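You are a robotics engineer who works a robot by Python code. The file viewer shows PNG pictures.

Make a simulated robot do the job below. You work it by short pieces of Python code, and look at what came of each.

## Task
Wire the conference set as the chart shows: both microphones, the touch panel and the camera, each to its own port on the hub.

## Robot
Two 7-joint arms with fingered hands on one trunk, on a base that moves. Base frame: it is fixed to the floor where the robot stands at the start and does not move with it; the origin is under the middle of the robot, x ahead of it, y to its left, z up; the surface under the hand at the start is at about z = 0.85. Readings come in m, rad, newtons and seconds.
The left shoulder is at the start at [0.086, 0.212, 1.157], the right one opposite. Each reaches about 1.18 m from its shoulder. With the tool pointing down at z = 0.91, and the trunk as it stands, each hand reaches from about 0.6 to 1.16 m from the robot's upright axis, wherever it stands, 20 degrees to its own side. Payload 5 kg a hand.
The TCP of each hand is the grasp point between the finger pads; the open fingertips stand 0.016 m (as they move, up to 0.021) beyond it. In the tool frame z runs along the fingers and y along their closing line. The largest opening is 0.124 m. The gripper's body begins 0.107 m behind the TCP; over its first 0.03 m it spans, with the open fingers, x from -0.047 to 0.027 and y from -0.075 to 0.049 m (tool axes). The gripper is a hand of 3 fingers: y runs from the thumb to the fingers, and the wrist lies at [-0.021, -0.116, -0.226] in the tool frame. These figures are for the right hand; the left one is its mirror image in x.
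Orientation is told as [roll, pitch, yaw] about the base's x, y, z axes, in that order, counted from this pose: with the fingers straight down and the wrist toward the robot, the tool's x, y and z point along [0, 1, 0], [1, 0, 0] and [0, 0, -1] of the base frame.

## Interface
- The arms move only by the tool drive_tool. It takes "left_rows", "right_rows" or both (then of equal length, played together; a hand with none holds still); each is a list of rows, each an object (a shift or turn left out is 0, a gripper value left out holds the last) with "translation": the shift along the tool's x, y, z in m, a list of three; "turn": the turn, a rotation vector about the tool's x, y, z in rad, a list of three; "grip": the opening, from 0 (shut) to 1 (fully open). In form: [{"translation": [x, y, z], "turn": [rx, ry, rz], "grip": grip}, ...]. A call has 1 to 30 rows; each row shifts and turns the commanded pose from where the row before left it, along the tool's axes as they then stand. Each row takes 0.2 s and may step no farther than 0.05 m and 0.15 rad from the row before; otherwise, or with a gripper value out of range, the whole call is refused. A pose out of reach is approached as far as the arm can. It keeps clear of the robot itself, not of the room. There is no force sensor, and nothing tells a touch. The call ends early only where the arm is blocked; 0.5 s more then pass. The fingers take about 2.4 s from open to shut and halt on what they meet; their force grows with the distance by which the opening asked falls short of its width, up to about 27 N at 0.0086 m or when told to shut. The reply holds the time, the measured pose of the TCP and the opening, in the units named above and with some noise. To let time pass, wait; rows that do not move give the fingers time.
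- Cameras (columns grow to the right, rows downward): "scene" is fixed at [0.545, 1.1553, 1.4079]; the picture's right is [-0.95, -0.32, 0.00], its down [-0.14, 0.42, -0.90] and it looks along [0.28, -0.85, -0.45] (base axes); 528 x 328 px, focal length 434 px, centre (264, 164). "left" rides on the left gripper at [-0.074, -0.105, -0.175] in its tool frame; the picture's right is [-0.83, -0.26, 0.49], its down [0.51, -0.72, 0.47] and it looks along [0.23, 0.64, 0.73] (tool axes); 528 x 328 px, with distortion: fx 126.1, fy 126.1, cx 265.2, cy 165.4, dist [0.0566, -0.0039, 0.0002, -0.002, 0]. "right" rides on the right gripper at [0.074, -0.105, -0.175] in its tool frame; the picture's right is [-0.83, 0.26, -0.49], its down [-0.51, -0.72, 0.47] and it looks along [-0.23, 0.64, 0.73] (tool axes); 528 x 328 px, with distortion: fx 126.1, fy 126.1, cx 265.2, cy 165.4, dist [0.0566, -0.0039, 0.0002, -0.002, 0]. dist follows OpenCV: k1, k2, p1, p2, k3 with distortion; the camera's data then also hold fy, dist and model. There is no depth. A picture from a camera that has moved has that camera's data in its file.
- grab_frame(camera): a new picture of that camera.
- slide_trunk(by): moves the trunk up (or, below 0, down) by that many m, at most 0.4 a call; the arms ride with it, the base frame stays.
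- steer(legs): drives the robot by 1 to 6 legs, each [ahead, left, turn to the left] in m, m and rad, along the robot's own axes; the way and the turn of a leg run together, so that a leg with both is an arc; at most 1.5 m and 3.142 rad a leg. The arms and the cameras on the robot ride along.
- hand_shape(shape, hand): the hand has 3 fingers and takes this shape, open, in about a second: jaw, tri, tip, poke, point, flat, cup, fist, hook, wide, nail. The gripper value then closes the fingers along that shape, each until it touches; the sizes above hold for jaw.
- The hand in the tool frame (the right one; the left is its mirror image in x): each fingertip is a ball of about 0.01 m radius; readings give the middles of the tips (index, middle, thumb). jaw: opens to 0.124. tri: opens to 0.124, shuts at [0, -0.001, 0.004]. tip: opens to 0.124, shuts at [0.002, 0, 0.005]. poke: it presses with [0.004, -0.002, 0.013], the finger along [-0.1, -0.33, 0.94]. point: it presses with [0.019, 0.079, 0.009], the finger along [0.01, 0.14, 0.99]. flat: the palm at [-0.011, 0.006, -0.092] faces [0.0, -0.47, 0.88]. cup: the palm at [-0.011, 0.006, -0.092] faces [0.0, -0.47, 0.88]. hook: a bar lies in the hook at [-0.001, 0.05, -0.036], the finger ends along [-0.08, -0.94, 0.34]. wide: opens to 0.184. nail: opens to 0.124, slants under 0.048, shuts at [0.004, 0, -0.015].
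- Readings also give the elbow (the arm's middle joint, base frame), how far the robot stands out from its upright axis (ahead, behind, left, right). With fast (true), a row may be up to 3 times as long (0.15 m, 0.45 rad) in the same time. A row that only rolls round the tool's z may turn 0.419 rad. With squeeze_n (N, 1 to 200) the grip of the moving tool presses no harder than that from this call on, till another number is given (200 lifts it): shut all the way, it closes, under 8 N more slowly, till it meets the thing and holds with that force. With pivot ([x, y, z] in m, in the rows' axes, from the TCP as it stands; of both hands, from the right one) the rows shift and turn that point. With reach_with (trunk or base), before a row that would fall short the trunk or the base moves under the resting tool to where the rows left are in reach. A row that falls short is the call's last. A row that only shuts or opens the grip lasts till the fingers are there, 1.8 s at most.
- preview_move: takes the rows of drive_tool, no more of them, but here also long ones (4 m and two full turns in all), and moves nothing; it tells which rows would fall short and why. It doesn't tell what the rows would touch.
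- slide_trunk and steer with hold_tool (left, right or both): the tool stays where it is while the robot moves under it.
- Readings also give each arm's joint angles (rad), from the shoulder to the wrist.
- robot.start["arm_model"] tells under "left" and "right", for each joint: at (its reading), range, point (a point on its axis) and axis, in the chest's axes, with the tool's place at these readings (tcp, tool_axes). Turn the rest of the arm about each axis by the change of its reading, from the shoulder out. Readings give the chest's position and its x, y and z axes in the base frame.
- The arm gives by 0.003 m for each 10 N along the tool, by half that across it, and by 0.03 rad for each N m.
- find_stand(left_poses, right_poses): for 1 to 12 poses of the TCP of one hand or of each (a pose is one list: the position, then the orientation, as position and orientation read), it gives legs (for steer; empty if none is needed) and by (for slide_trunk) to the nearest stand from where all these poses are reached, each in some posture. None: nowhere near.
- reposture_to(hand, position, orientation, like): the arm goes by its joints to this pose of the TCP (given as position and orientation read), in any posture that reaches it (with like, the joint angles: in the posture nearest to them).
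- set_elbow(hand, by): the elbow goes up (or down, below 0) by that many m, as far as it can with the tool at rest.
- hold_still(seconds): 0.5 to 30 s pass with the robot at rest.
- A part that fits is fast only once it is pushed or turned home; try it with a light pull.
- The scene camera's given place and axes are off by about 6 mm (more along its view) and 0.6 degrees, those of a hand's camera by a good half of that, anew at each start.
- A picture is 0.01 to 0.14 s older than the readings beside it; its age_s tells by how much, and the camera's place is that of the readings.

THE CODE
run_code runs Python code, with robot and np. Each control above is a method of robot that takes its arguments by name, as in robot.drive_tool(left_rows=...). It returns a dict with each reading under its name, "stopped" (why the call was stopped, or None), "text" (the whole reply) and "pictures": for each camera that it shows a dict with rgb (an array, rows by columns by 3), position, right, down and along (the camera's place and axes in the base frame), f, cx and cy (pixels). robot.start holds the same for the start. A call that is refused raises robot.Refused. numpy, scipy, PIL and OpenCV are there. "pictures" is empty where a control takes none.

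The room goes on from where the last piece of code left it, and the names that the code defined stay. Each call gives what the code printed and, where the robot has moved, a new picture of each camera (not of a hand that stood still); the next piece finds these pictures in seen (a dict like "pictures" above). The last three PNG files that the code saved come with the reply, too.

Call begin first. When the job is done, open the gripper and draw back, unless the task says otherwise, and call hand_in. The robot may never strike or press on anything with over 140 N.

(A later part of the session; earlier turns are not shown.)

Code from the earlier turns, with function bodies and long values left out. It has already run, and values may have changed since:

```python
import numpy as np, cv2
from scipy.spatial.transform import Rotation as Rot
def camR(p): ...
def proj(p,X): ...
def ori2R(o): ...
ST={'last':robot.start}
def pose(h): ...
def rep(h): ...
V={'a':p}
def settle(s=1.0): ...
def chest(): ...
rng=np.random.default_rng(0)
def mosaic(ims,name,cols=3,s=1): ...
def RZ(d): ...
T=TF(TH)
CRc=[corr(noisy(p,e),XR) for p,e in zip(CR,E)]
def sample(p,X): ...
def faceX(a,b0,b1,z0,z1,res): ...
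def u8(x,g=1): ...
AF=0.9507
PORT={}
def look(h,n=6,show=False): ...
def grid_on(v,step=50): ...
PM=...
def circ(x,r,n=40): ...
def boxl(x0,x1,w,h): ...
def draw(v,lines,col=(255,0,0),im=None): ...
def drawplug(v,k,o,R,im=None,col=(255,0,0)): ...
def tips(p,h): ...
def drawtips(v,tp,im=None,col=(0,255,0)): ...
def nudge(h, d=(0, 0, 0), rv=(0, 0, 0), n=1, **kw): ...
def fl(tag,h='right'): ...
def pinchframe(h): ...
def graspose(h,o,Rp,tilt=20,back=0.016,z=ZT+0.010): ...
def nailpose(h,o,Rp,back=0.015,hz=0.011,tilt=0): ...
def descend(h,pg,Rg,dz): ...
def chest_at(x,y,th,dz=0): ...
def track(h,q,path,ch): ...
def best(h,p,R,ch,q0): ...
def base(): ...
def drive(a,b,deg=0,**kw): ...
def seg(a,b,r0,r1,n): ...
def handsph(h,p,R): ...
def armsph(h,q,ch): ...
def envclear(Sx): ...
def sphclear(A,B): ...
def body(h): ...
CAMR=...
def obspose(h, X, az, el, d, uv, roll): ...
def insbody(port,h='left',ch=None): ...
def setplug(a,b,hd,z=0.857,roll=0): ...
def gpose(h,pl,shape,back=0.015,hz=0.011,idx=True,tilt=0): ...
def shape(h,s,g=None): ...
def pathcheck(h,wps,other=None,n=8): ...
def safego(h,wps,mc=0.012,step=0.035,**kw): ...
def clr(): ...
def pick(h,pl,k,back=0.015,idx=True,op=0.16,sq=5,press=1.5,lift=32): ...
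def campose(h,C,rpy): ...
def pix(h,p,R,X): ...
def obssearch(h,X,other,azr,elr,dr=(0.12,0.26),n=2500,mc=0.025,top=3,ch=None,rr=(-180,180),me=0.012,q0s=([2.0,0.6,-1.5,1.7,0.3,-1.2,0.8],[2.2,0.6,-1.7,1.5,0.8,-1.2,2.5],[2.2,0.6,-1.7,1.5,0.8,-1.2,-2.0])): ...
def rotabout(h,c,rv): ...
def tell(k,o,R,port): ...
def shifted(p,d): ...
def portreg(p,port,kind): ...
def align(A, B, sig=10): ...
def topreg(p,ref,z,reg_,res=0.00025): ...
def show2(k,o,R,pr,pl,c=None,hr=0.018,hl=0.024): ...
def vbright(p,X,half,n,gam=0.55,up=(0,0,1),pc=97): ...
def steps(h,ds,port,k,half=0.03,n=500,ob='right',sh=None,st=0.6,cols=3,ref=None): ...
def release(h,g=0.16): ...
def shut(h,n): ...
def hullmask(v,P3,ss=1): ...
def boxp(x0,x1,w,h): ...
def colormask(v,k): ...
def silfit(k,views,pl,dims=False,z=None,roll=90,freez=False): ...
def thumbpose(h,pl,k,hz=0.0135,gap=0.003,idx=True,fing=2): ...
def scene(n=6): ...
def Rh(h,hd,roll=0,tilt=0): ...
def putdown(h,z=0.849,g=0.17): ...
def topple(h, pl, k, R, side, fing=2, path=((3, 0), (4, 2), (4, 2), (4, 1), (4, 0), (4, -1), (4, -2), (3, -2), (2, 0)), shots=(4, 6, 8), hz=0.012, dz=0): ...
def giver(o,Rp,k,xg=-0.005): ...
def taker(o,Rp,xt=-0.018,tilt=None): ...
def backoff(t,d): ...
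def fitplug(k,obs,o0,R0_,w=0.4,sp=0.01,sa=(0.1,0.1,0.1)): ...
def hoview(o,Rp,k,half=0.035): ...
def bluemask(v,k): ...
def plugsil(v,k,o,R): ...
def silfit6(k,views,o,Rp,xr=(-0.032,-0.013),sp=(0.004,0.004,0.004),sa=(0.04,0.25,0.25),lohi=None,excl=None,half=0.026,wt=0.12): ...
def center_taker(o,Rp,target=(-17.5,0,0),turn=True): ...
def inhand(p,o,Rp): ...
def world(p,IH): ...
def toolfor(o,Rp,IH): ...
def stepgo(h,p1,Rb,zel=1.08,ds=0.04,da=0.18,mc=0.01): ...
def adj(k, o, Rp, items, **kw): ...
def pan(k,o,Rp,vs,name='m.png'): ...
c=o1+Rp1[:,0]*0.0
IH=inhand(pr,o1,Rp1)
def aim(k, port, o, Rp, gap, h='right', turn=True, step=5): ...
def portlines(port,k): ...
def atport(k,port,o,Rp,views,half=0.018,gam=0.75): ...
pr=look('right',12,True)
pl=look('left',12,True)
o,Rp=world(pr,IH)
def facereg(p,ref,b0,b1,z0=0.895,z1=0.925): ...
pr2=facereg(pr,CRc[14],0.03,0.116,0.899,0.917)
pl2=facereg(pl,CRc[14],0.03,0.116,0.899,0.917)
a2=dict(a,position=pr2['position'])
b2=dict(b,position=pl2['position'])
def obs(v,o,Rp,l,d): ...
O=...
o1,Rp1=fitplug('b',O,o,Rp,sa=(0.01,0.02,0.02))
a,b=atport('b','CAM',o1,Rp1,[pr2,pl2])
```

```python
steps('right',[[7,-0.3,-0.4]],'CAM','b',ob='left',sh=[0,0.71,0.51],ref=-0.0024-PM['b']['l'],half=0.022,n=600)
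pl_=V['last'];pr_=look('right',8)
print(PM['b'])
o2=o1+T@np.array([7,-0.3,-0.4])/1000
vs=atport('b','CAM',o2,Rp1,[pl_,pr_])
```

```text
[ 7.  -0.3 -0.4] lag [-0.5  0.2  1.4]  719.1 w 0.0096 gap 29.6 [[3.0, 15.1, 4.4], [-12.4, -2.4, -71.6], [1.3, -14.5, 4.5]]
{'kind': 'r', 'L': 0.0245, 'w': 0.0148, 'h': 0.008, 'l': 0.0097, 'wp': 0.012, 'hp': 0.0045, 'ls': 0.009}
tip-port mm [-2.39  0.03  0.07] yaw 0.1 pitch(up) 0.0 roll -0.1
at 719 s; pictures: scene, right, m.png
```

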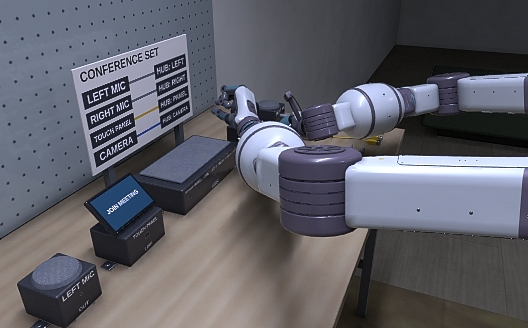

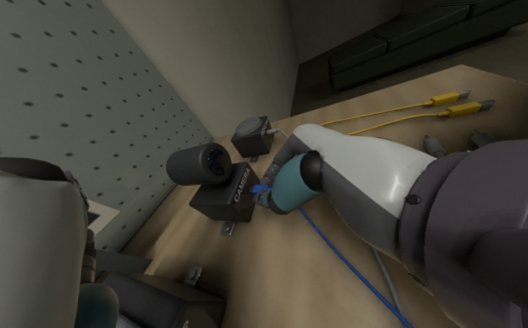

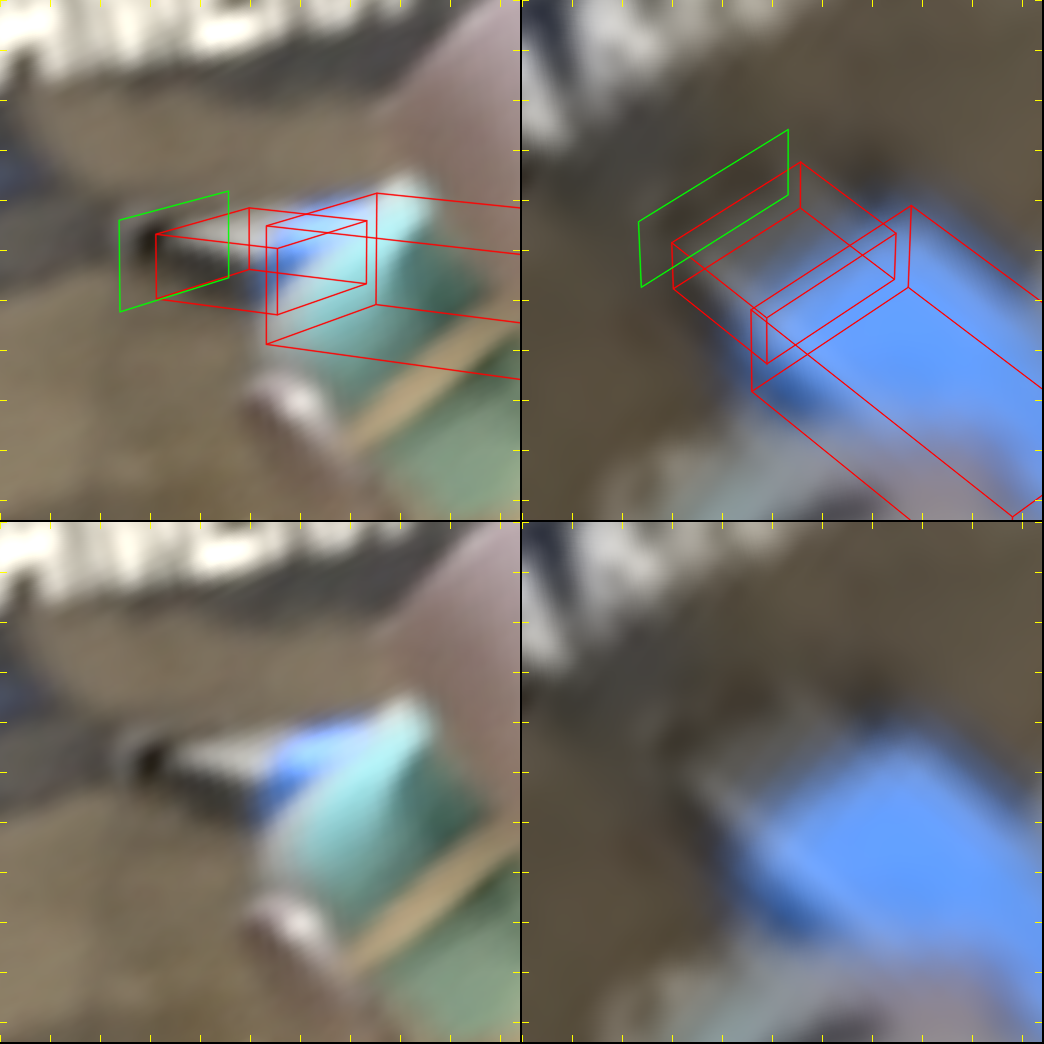

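```python
steps('right',[[0,0,-0.7],[2.5,0,0],[2.5,0,0],[2.5,0,0]],'CAM','b',ob='left',sh=[0,0.71,0.51],ref=0.0,half=0.022,n=500,cols=2)
rep('right')
```

```text
[ 0.   0.  -0.7] lag [ 1.6  0.4 -1.1]  720.5 w 0.0096 gap 29.6 [[3.0, 15.1, 4.4], [-12.4, -2.4, -71.6], [1.3, -14.5, 4.5]]
[ 2.5  0.  -0.7] lag [-0.9  0.6  0.5]  721.6 w 0.0096 gap 29.6 [[3.0, 15.1, 4.4], [-12.4, -2.4, -71.6], [1.3, -14.5, 4.5]]
[ 5.   0.  -0.7] lag [-1.2  0.9 -1.2]  722.7 w 0.0096 gap 29.6 [[3.0, 15.1, 4.4], [-12.4, -2.4, -71.6], [1.3, -14.5, 4.5]]
[ 7.5  0.  -0.7] lag [-1.8  1.3 -0.3]  723.9 w 0.0096 gap 30.6 [[3.0, 15.1, 4.4], [-12.4, -2.4, -71.6], [-0.3, -15.3, 2.5]]
right [ 0.9243 -0.0011  0.8898] [ 53.9   1.3 -98.2] w 0.0096 elb [ 0.4255 -0.1703  1.0198] q [1.712, 0.817, -1.316, 1.778, 0.218, -1.702, 2.824]
at 724 s; pictures: scene, right, m.png
```

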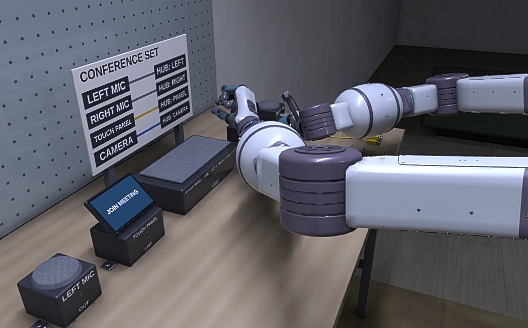

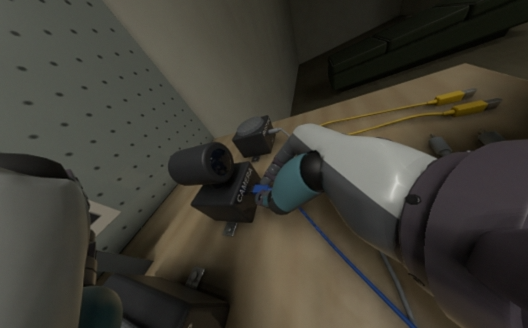

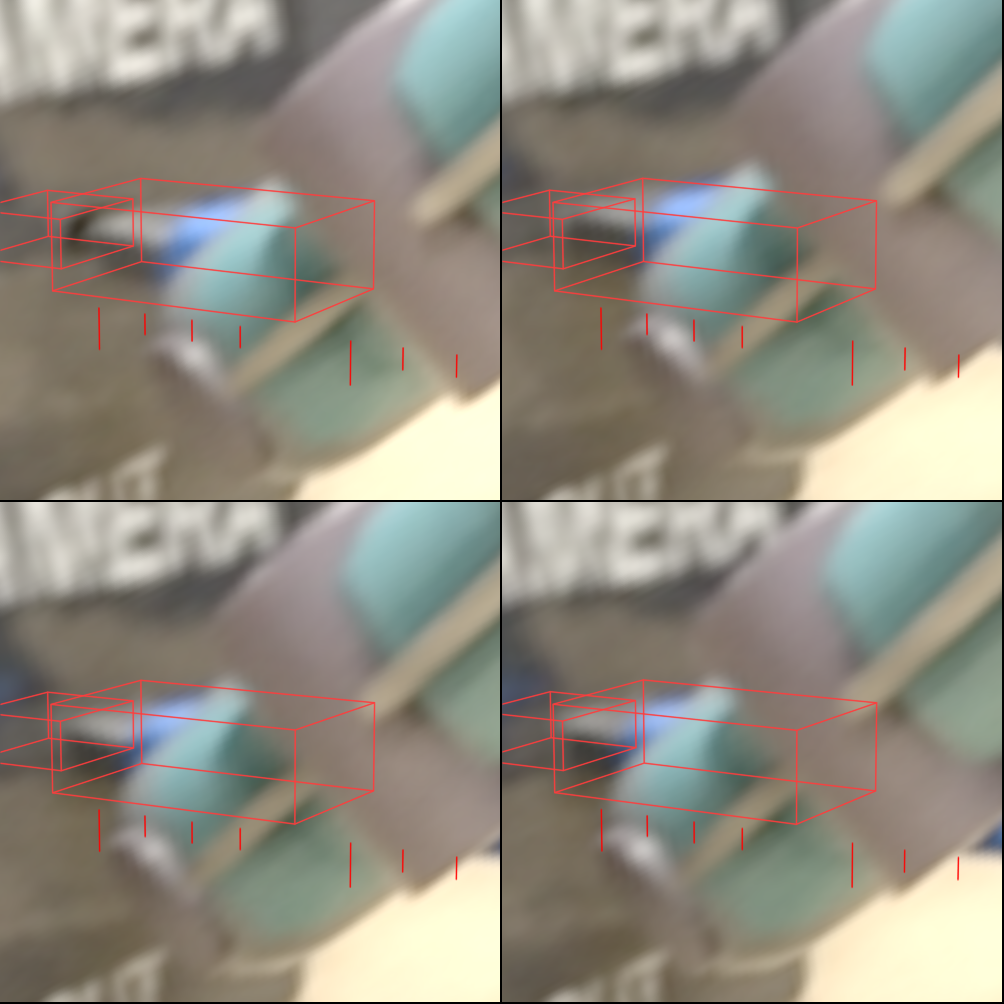

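```python
pl_=V['last'];pr_=look('right',10)
o2=T@(PORT['CAM']-[0.0068,0,0])
vs=atport('b','CAM',o2,T,[pl_,pr_],half=0.025)
```

```text
tip-port mm [2.9 0.  0. ] yaw -0.0 pitch(up) 0.0 roll 0.0
at 724 s; pictures: m.png
```

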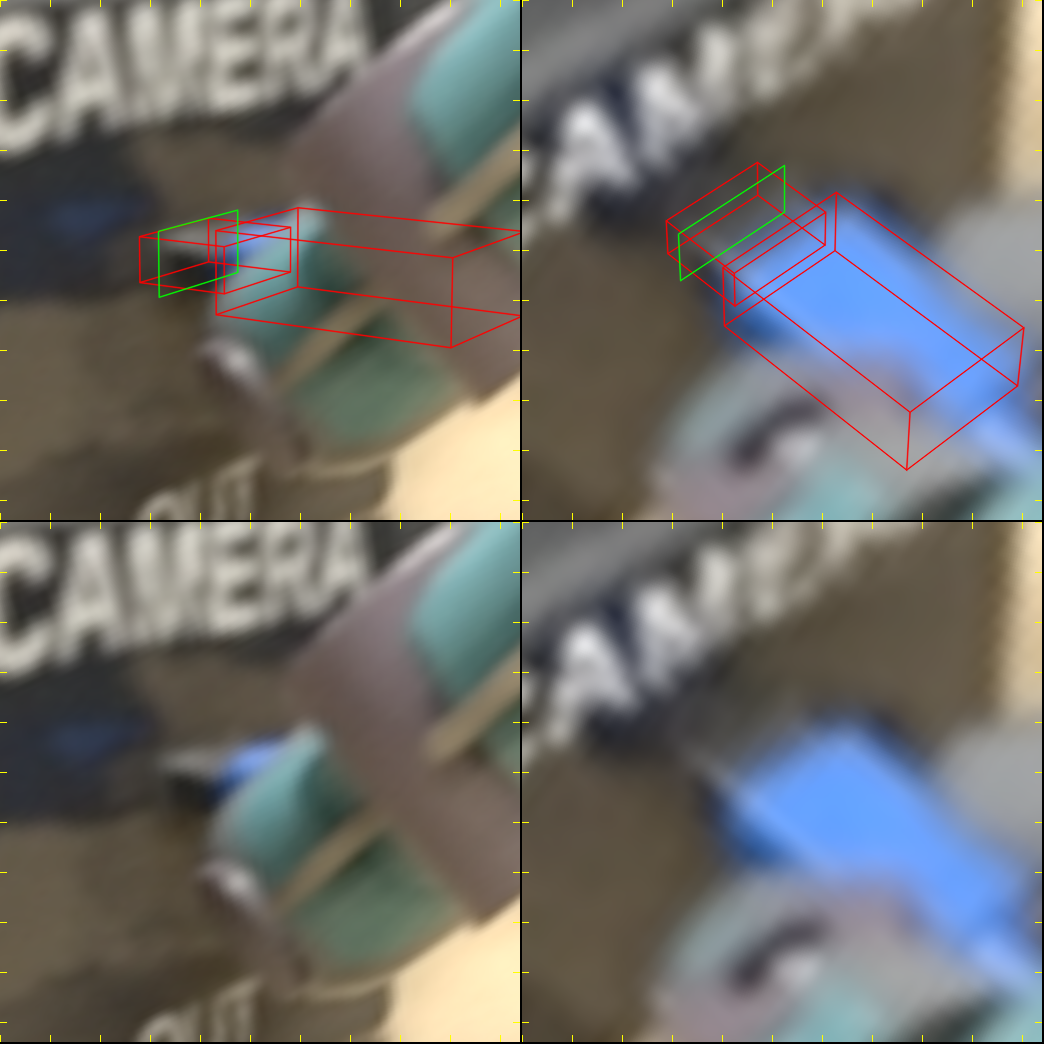

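```python
steps('right',[lambda: shut('right',24),[2,-0.3,0],[2,-0.3,0],[2,0,0]],'CAM','b',ob='left',sh=[0,0.71,0.51],ref=0.0,half=0.022,n=500,cols=2)
rep('right')
```

```text
[0. 0. 0.] lag [ 0.3 -1.6 -0.6]  725.9 w 0.0086 gap 29.3 [[2.7, 15.2, 5.0], [-12.4, -2.4, -71.6], [-0.9, -13.8, 2.6]]
[ 2.  -0.3  0. ] lag [ 0.3 -1.1  0.8]  727.0 w 0.0086 gap 29.3 [[2.7, 15.2, 5.0], [-12.4, -2.4, -71.6], [-0.9, -13.8, 2.6]]
[ 4.  -0.6  0. ] lag [-2.1 -2.7  0.4]  728.1 w 0.0087 gap 28.8 [[6.7, 14.9, 5.7], [-12.4, -2.4, -71.6], [0.3, -13.1, 3.7]]
[ 6.  -0.6  0. ] lag [ 1.2 -1.8  3.5]  729.8 w 0.004 gap 19.1 [[9.6, 10.0, 4.9], [-12.4, -2.4, -71.6], [-4.8, -0.9, -1.3]]
right [ 0.9313 -0.0041  0.8933] [ 54.3   1.3 -98. ] w 0.004 elb [ 0.4302 -0.1719  1.0189] q [1.716, 0.81, -1.311, 1.759, 0.211, -1.691, 2.817]
at 730 s; pictures: scene, right, m.png
```

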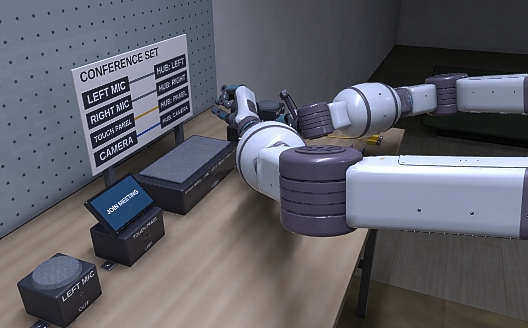

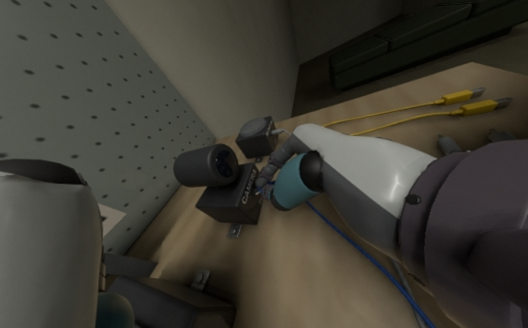

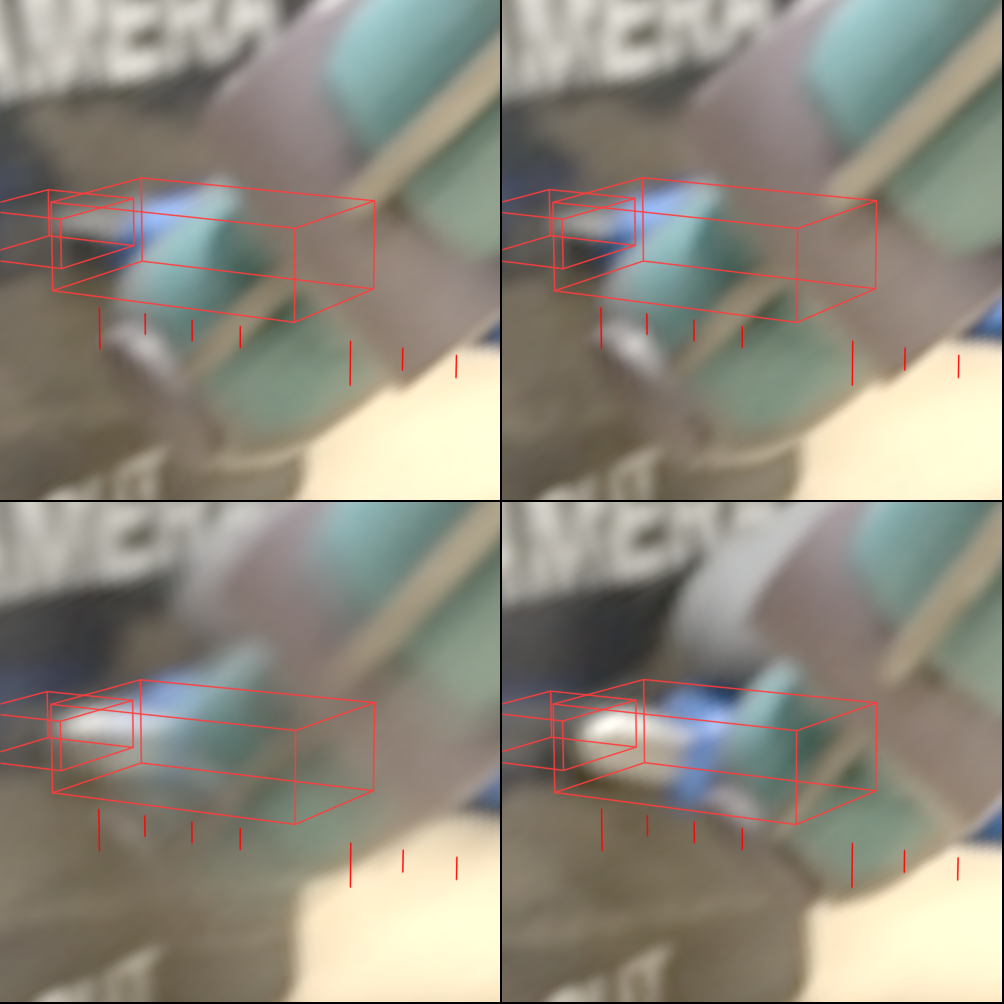

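```python
pl_=shifted(look('left',10),[0,0.71,0.51]);pr_=look('right',10);fl('','right')
c=T@(PORT['CAM']-[0.015,0,0])
vs=[vbright(p,c,0.035,520,0.75,pc=99) for p in (pl_,pr_)]
tp=tips(pr_,'right');print((tp@T-PORT['CAM'])*1000)
mosaic([drawtips(v,tp,draw(v,portlines('CAM','b'),(0,255,0))) for v in vs]+[grid_on(v) for v in vs],'m.png',2)
```

```text
729.8 w 0.004 gap 19.1 [[9.6, 10.0, 4.9], [-12.4, -2.4, -71.6], [-4.8, -0.9, -1.3]]
[[-13.9521 -10.504    8.2369]
 [-88.1256   5.5174  35.2851]
 [-26.7496   1.3004   0.3954]]
at 730 s; pictures: m.png
```

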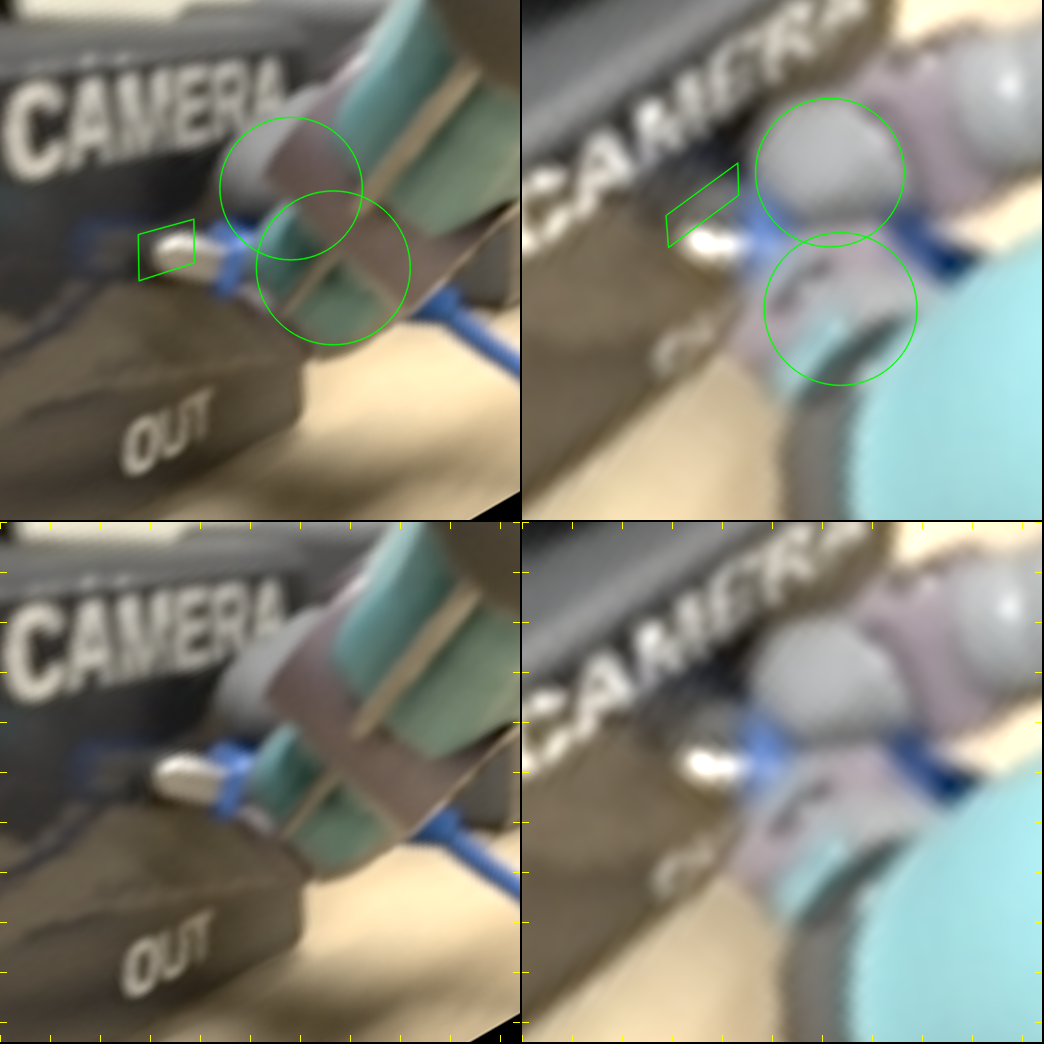

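```python
nudge('right',[-12,0,0],n=3);settle(0.5);fl('','right')
nudge('right',[-30,10,15],n=5);settle(0.8);fl('','right');rep('right');rep('left')
pl_=shifted(look('left',10),[0,0.71,0.51]);pr_=look('right',10)
tp=tips(pr_,'right');c=(tp[0]+tp[2])/2
vs=[vbright(p,c,0.035,520,0.75,pc=99) for p in (pl_,pr_)]
v3=[vbright(p,T@PORT['CAM'],0.02,520,0.6,pc=90) for p in (pl_,pr_)]
mosaic([grid_on(v) for v in vs]+[draw(v,portlines('CAM','b'),(0,255,0)) for v in v3],'m.png',2)
```

```text
731.3 w 0.0034 gap 19.3 [[9.6, 10.0, 4.9], [-12.4, -2.4, -71.6], [-6.1, 0.3, -0.6]]
 733.7 w 0.0033 gap 19.3 [[9.6, 10.0, 4.9], [-12.4, -2.4, -71.6], [-6.1, 0.3, -0.6]]
right [0.8907 0.0108 0.906 ] [ 53.9   1.4 -97.9] w 0.0033 elb [ 0.4167 -0.1783  1.0282] q [1.719, 0.85, -1.319, 1.887, 0.234, -1.775, 2.843]
left [1.0413 0.0918 1.006 ] [ 67.8 -51.1 -93.5] w 0.0063 elb [0.6419 0.6285 1.1094] q [2.049, 0.208, -1.822, 1.255, -0.962, -0.682, 1.881]
at 734 s; pictures: scene, right, m.png
```

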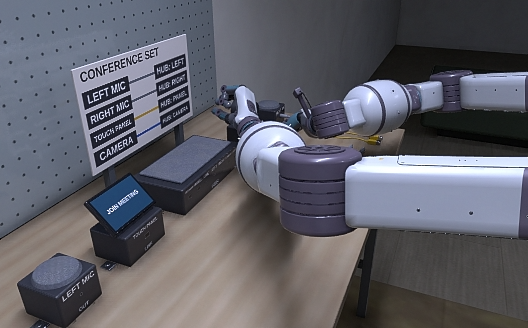

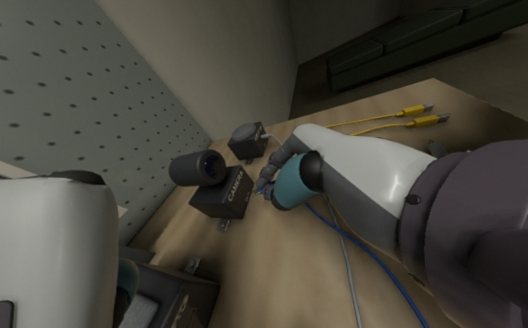

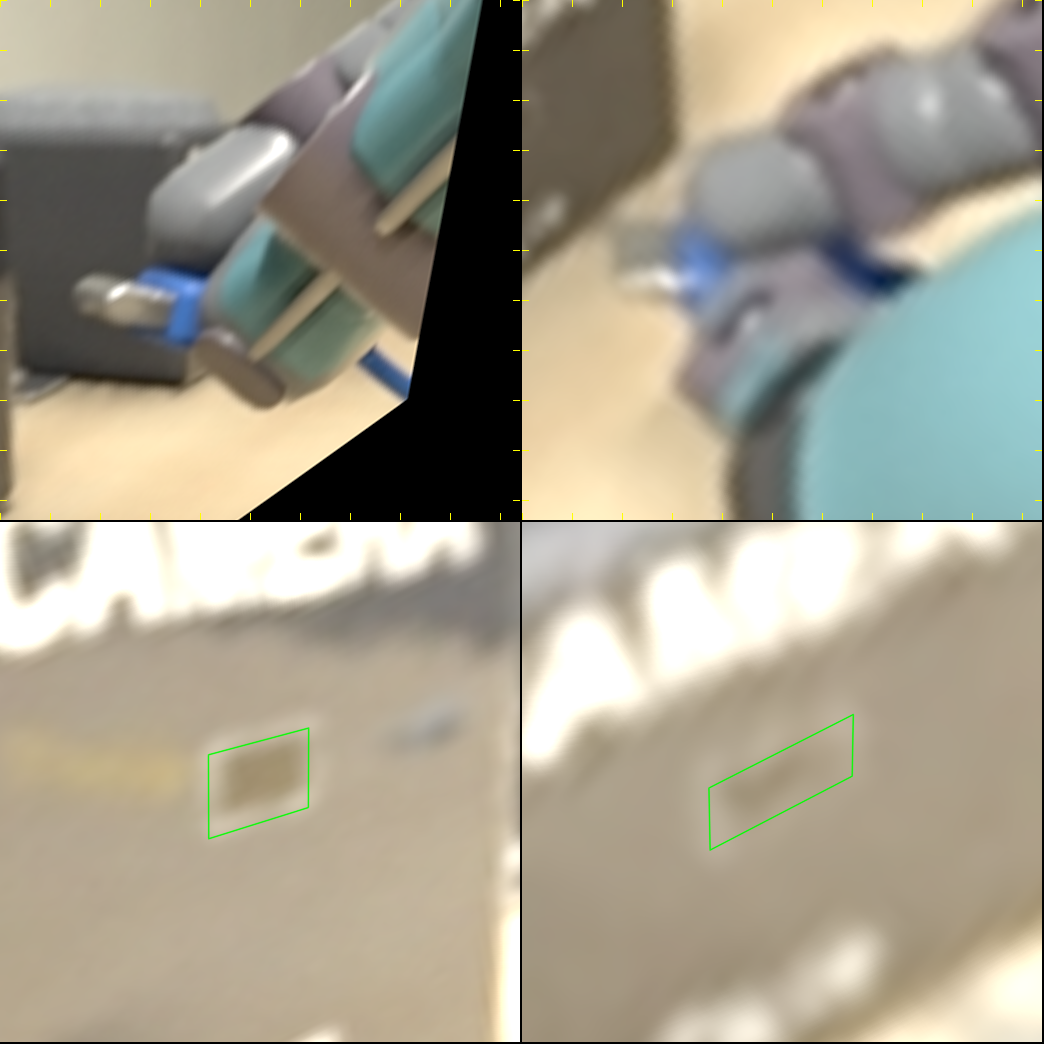

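```python
C=pl_['position'];print(C@T,pl_['along']@T,pl_['right']@T,pl_['down']@T, c@T)
p0,R0=pose('right');oth=body('left')
for d in [(0,0.08,0.01),(-0.01,0.10,0.01),(-0.02,0.10,0.015),(-0.03,0.10,0.015),(-0.02,0.11,0.015),(-0.01,0.11,0.02),(0,0.11,0.02),(0,0.12,0.02)]:
    p1=p0+T@np.array(d);X=c+T@np.array(d)+T@[0.012,0.012,0]
    print(d,'dist %.3f'%np.linalg.norm(X-C),proj(pl_,X)[0].round(),'cl %.3f env %.3f'%(sphclear(handsph('right',p1,R0),oth),envclear(handsph('right',p1,R0))))
```

```text
[0.8429 0.2357 0.9271] [ 0.7737 -0.4361  0.4595] [ 0.1552 -0.5727 -0.8049] [ 0.6142  0.6941 -0.3754] [0.8884 0.0789 0.9058]
(0, 0.08, 0.01) dist 0.087 [371. 155.] cl 0.026 env 0.045
(-0.01, 0.1, 0.01) dist 0.066 [372. 171.] cl 0.017 env 0.045
(-0.02, 0.1, 0.015) dist 0.059 [369. 149.] cl 0.021 env 0.050
(-0.03, 0.1, 0.015) dist 0.053 [387. 124.] cl 0.024 env 0.050
(-0.02, 0.11, 0.015) dist 0.052 [362. 169.] cl 0.011 env 0.050
(-0.01, 0.11, 0.02) dist 0.059 [336. 179.] cl 0.007 env 0.055
(0, 0.11, 0.02) dist 0.067 [330. 190.] cl 0.001 env 0.045
(0, 0.12, 0.02) dist 0.063 [322. 209.] cl -0.006 env 0.044
at 734 s; pictures: none, as the robot has not moved
```

```python
nudge('right',[-28,98,15],n=8);settle(1.0);fl('','right');rep('right')
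pl_=shifted(look('left',10),[0,0.71,0.51]);pr_=look('right',10)
tp=tips(pr_,'right');c=(tp[0]+tp[2])/2+T@[0.012,0.010,0]
vs=[vbright(p,c,0.022,520,0.75,pc=99) for p in (pl_,pr_)]
mosaic([grid_on(v) for v in vs]+[u8(pl_['rgb'],1.5)[:328,:520]],'m.png',2)
```

```text
736.8 w 0.0033 gap 19.3 [[9.6, 10.0, 4.9], [-12.4, -2.4, -71.6], [-6.1, 0.3, -0.6]]
right [0.7952 0.0003 0.9403] [ 53.9   1.4 -98. ] w 0.0033 elb [ 0.3611 -0.2215  1.044 ] q [1.698, 1.0, -1.285, 2.161, 0.272, -1.897, 2.873]
code62:4: RuntimeWarning: invalid value encountered in divide
  v=vview(p,X,half,n,up);im=v['rgbf'].clip(0);v['rgb']=u8(255*(im/np.percentile(im,pc)).clip(0,1)**gam);return v
code19:46: RuntimeWarning: invalid value encountered in cast
  def u8(x,g=1): return np.clip(x*g,0,255).astype(np.uint8)
at 737 s; pictures: scene, right, m.png
```

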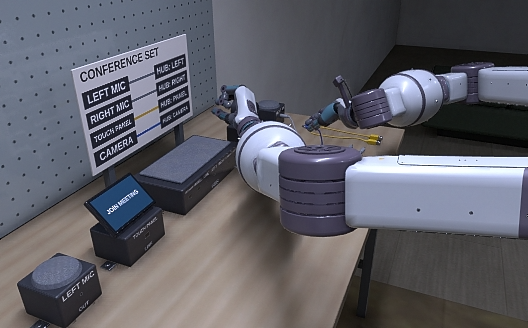

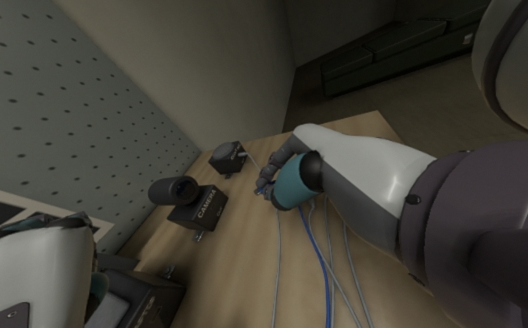

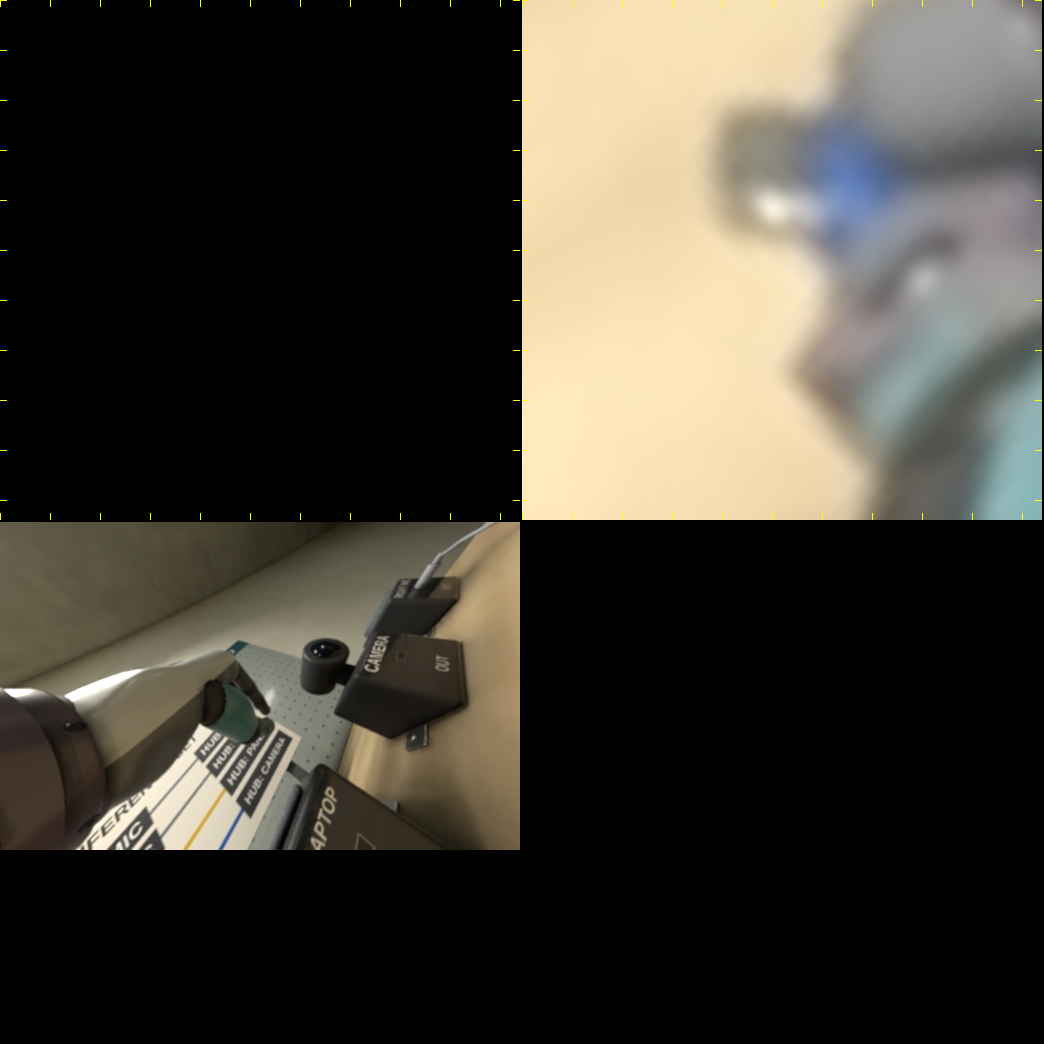

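```python
import types,dis
def gl_used():
    s={}
    def walk(co,nm):
        for i in dis.get_instructions(co):
            if i.opname=='LOAD_GLOBAL': s.setdefault(i.argval,set()).add(nm)
        for k in co.co_consts:
            if isinstance(k,types.CodeType): walk(k,nm)
    for nm,fn in list(globals().items()):
        if isinstance(fn,types.FunctionType) and fn.__globals__ is globals(): walk(fn.__code__,nm)
    return {k:v for k,v in s.items() if k in globals() and not callable(globals()[k]) and not isinstance(globals()[k],types.ModuleType)}
U_=gl_used()
for k_,v_ in U_.items(): print(k_,type(globals()[k_]).__name__,sorted(v_)[:8])
```

```text
R0 ndarray ['R2ori', 'ori2R']
ST dict ['base', 'body', 'chest', 'drive', 'fine', 'fl', 'log', 'pathcheck']
robot Robot ['drive', 'go', 'grab', 'grip', 'nudge', 'prev', 'settle', 'shape']
AMa dict ['best', 'fk', 'ik', 'iks', 'jaxes', 'track']
rng Generator ['iks', 'obssearch']
T ndarray ['Rh', 'Rins', 'aim', 'atport', 'base', 'campose', 'center_taker', 'descend']
CO dict ['campose', 'lookpose', 'obspose', 'obssearch', 'pix']
CR list ['resj']
AS list ['resj']
SU float ['BA']
SP float ['BA']
SA float64 ['BA', 'reg']
AF float ['facereg', 'portfit']
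XC dict ['reg']
W ndarray ['reg']
PM dict ['aim', 'drawplug', 'giver', 'plugsil', 'portlines', 'silfit', 'steps', 'tell']
pt ndarray ['log']
Rg ndarray ['log']
ZT float ['gpose', 'nailpose', 'silfit', 'thumbpose', 'topple']
CH0 tuple ['chest_at']
TH float64 ['base', 'drive']
HS ndarray ['clr', 'handsph', 'stepgo']
BOX list ['envclear']
R_ dict ['obspose', 'pix']
CAMR dict ['obspose', 'pix']
PORT dict ['aim', 'atport', 'insbody', 'portlines', 'portreg', 'steps', 'tell']
Ridx dict ['insbody']
V dict ['pick', 'steps', 'topple']
XS ndarray ['scene']
TILT int ['taker']
at 737 s; pictures: none, as the robot has not moved
```

```python
R0=np.array([[0,1,0],[1,0,0],[0,0,-1.]])
_GK=['R0','ST','AMa','rng','T','CO','AF','XC','W','PM','ZT','CH0','TH','HS','BOX','R_','CAMR','PORT','Ridx','V','XS','SA']
_GV={k:globals()[k] for k in _GK}
def guard():
    for k in _GK:
        if globals()[k] is not _GV[k]:
            globals()[k]=_GV[k];raise RuntimeError('constant %s was overwritten; restored'%k)
def pose(h):
    guard();r=ST['last']; return np.array(r[h+'_position']),ori2R(r[h+'_orientation'])
pA,RA=pose('right');print(RA.round(2), (T.T@RA).round(2))
tgt=np.array([0.8907,0.0108,0.906])+T@[-0.028,0.098,0.015]
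print(tgt, pathcheck('right',[(tgt,RA)]))
```

```text
[[ 0.58 -0.14  0.8 ]
 [-0.1  -0.99 -0.1 ]
 [ 0.81 -0.02 -0.59]] [[ 0.59 -0.06  0.81]
 [-0.05 -1.   -0.03]
 [ 0.81 -0.02 -0.59]]
path hand/arm/other/err [[0.05, 0.09, -0.01, 0.0]]
[0.8709 0.1108 0.921 ] [[ 0.0498  0.0902 -0.0101  0.    ]]
at 737 s; pictures: none, as the robot has not moved
```

```python
ok=safego('right',[(np.array([0.875,0.02,0.921]),RA),(tgt,RA)],mc=0.012,step=0.02);fl('','right')
pl_=shifted(look('left',10),[0,0.71,0.51]);pr_=look('right',10)
tp=tips(pr_,'right');cc=(tp[0]+tp[2])/2+T@[0.012,0.010,0]
vs=[vbright(p,cc,0.022,520,0.75,pc=99) for p in (pl_,pr_)]
mosaic([grid_on(v) for v in vs]+[u8(pl_['rgb'],1.5)[:328,:520]],'m.png',2)
```

```text
path hand/arm/other/err [[0.05, 0.098, 0.068, 0.0], [0.05, 0.09, -0.01, 0.0]]
NOT MOVED
 736.8 w 0.0033 gap 19.3 [[9.6, 10.0, 4.9], [-12.4, -2.4, -71.6], [-6.1, 0.3, -0.6]]
at 737 s; pictures: m.png
```

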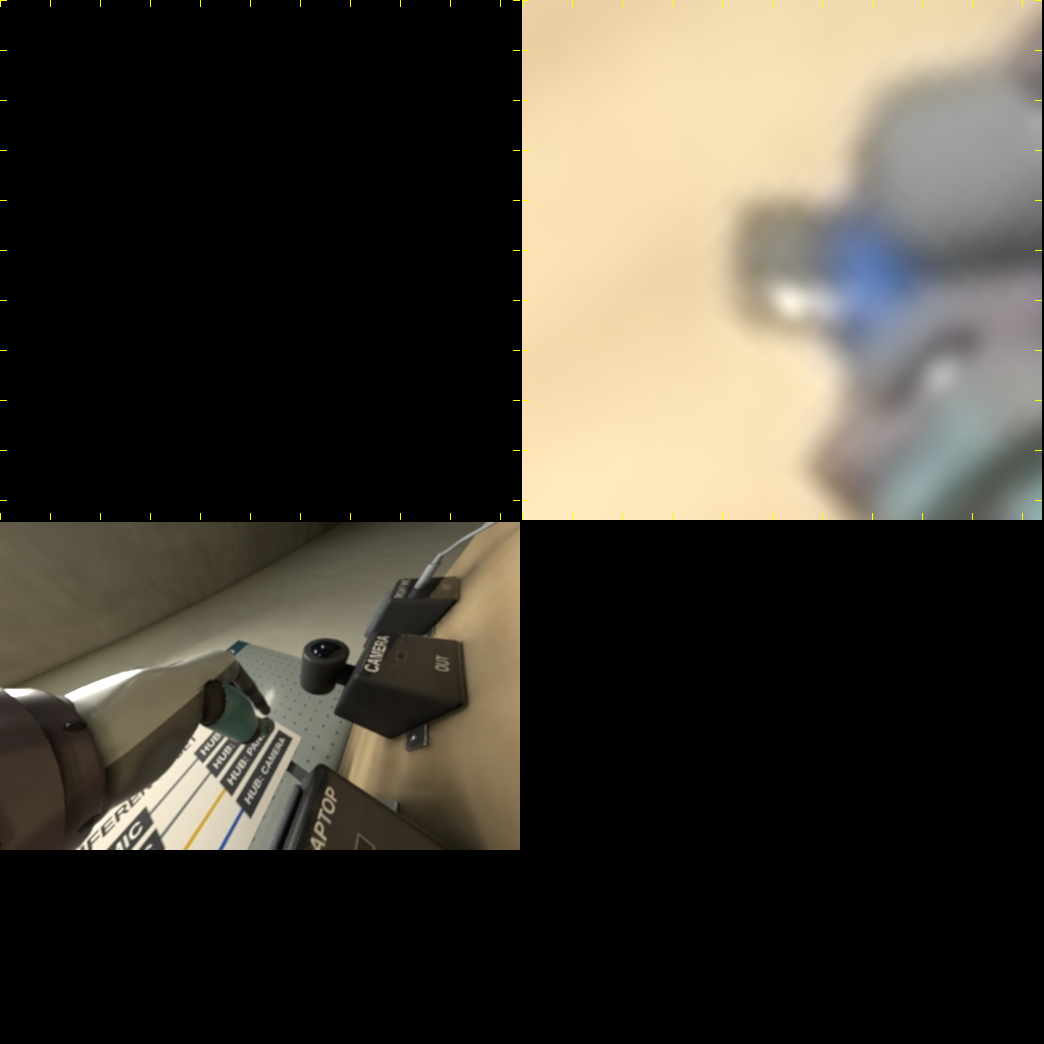

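```python
pA,RA=pose('right');oth=body('left');Cl=pl_['position']
tp=tips(pr_,'right');loc=RA.T@((tp[0]+tp[2])/2+T@[0.012,0.010,0]-pA)
res=[]
for i in range(6000):
    Xp=Cl+T@np.array([rng.uniform(0.0,0.09),rng.uniform(-0.09,0.0),rng.uniform(-0.03,0.04)])
    uv=proj(pl_,Xp)[0]
    if not(300<uv[0]<470 and 40<uv[1]<260): continue
    yw=rng.uniform(0,45);Rn=T@RZ(yw)@T.T@RA;pn=Xp-Rn@loc
    Sx=handsph('right',pn,Rn);cl=sphclear(Sx,oth)
    if cl>0.012 and envclear(Sx)>0.015: res.append((np.linalg.norm(Xp-Cl),yw,cl,uv,pn,Rn,Xp))
res.sort(key=lambda r:r[0])
for r_ in res[:8]:
    print('%.3f yaw %.0f cl %.3f'%r_[:3],r_[3].round(),(r_[6]@T).round(3),best('right',r_[4],r_[5],chest(),ST['last']['right_joints'] if 'right_joints' in ST['last'] else [1.719,0.85,-1.319,1.887,0.234,-1.775,2.843])[:3])
```

```text
0.037 yaw 37 cl 0.013 [318.  44.] [0.85  0.202 0.939] (np.float64(9.032347473158468e-06), np.float64(0.390475391259995), array([ 1.505 ,  0.9665, -1.0407,  2.1228,  0.2796, -1.3256,  2.4089]))
0.037 yaw 40 cl 0.015 [311.  58.] [0.852 0.202 0.94 ] (np.float64(7.539244682092025e-06), np.float64(0.4006802891897179), array([ 1.4919,  0.9808, -1.0193,  2.1126,  0.3073, -1.2603,  2.3627]))
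0.039 yaw 42 cl 0.015 [304.  91.] [0.858 0.202 0.941] (np.float64(6.2990085885857525e-06), np.float64(0.4228496989415764), array([ 1.4884,  0.985 , -1.0054,  2.0904,  0.3338, -1.2064,  2.3207]))
0.045 yaw 40 cl 0.019 [318.  71.] [0.857 0.195 0.941] (np.float64(7.166071819891326e-06), np.float64(0.4133103801455307), array([ 1.4871,  0.9847, -1.007 ,  2.1   ,  0.3133, -1.2508,  2.3533]))
0.047 yaw 41 cl 0.015 [334.  95.] [0.862 0.194 0.936] (np.float64(6.851126904805312e-06), np.float64(0.4331544981381823), array([ 1.4881,  0.9852, -1.0151,  2.0801,  0.3155, -1.2179,  2.3447]))
0.047 yaw 45 cl 0.018 [395.  49.] [0.855 0.19  0.927] (np.float64(5.806744770068933e-06), np.float64(0.4310865360284204), array([ 1.4483,  1.0225, -0.9896,  2.0822,  0.3433, -1.1215,  2.2941]))
0.048 yaw 43 cl 0.012 [313. 137.] [0.873 0.2   0.938] (np.float64(5.5577018365320956e-06), np.float64(0.4671654548266111), array([ 1.4986,  0.9762, -1.0125,  2.0461,  0.3463, -1.1617,  2.2967]))
0.049 yaw 44 cl 0.019 [327.  97.] [0.864 0.193 0.938] (np.float64(5.3234517834731755e-06), np.float64(0.4466393121729979), array([ 1.4706,  1.0019, -0.9847,  2.0666,  0.358 , -1.143 ,  2.2804]))
at 737 s; pictures: none, as the robot has not moved
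```

```python
pn,Rn=res[4][4],res[4][5]
ok=safego('right',[(pn+T@[0,-0.08,0.0],Rn),(pn+T@[0,-0.01,0.0],Rn)],mc=0.010,step=0.02);fl('','right')
pl_=shifted(look('left',10),[0,0.71,0.51]);pr_=look('right',10)
pA,RA=pose('right');cc=pA+RA@loc
vs=[vbright(p,cc,0.022,520,0.75,pc=99) for p in (pl_,pr_)]
mosaic([grid_on(v) for v in vs]+[u8(pl_['rgb'],1.5)[:328,:520]],'m.png',2)
```

```text
path hand/arm/other/err [[0.065, 0.121, 0.087, 0.0], [0.065, 0.121, 0.023, 0.0]]
right [0.8644 0.1009 0.9366] [ 54.    1.3 -57.5] w 0.0033 elb [ 0.3406 -0.2404  1.0586] q [1.707, 1.058, -1.297, 2.084, 0.33, -1.155, 2.492]
 740.6 w 0.0033 gap 20.0 [[10.1, 8.6, 5.2], [-12.4, -2.4, -71.6], [-6.9, 0.0, -1.0]]
at 741 s; pictures: scene, right, m.png
```

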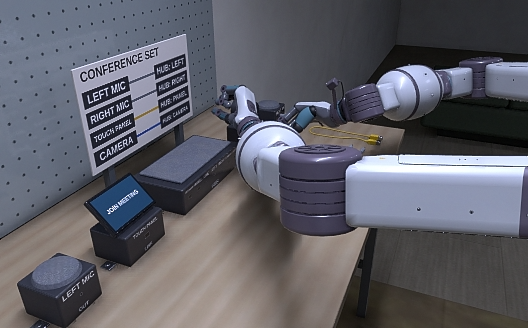

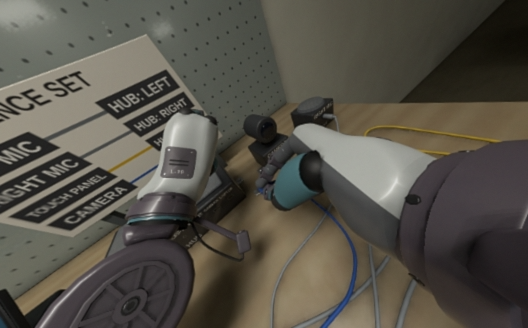

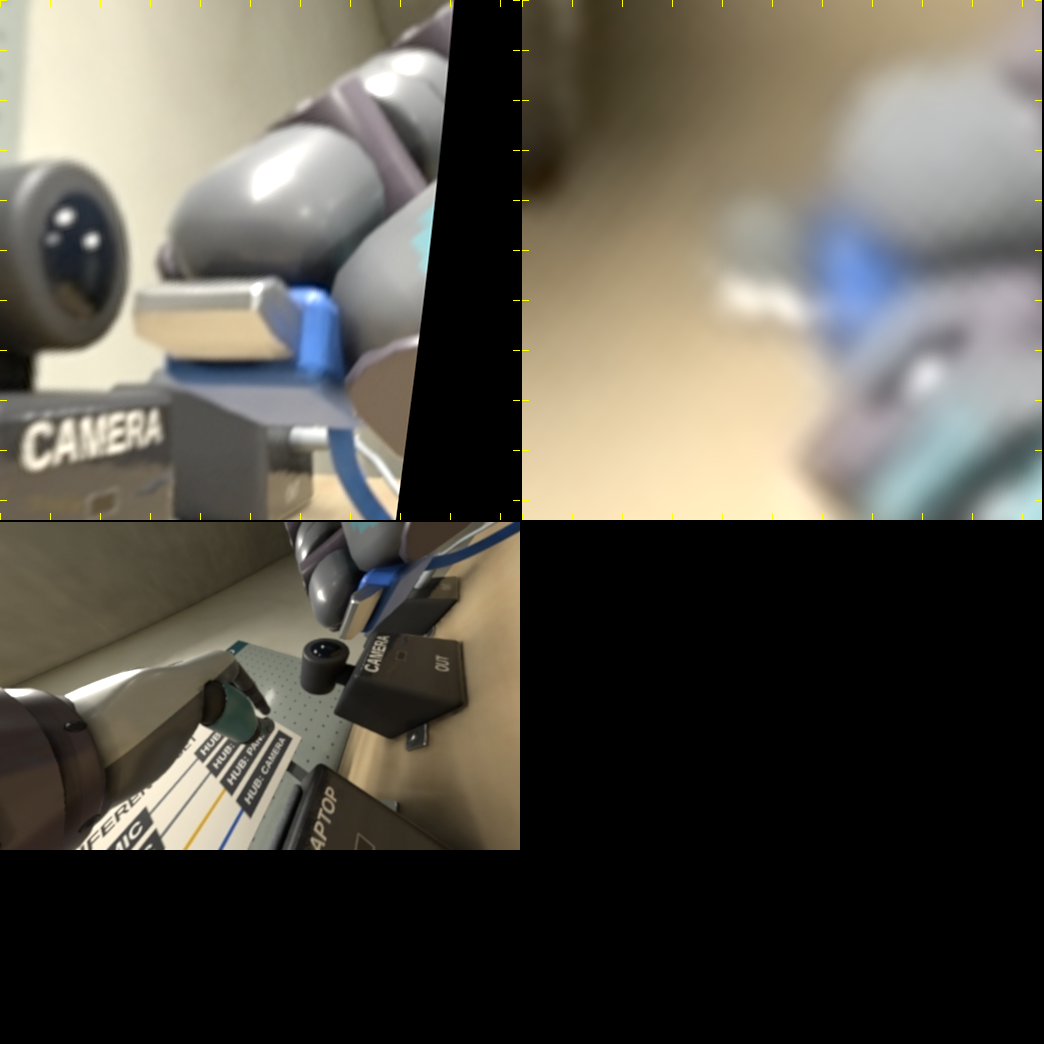

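```python
c1=pl_;hp1=pose('right');ps=[pose('right')[0]]
for i in range(4): settle(0.5);ps.append(pose('right')[0])
h1=np.mean(ps,0);c1=look('left',10)
nudge('right',[18,-6,-16],n=4);settle(1.0);ps=[]
for i in range(5): settle(0.5);ps.append(pose('right')[0])
h2=np.mean(ps,0);c2=look('left',10);fl('','right');print((h2-h1)@T*1000)
c2s=dict(c2);c2s['position']=c2['position']-(h2-h1)
cc=h1+RA@loc+T@[0,0,-0.003]
vs=[vbright(p,cc,0.016,640,0.75,pc=99) for p in (c1,c2s)]
mosaic([grid_on(v) for v in vs],'m.png',2)
```

```text
747.4 w 0.0033 gap 20.0 [[10.1, 8.6, 5.2], [-12.4, -2.4, -71.6], [-6.9, 0.0, -1.0]]
[ 17.2735  -6.1867 -13.7   ]
at 747 s; pictures: scene, right, m.png
```

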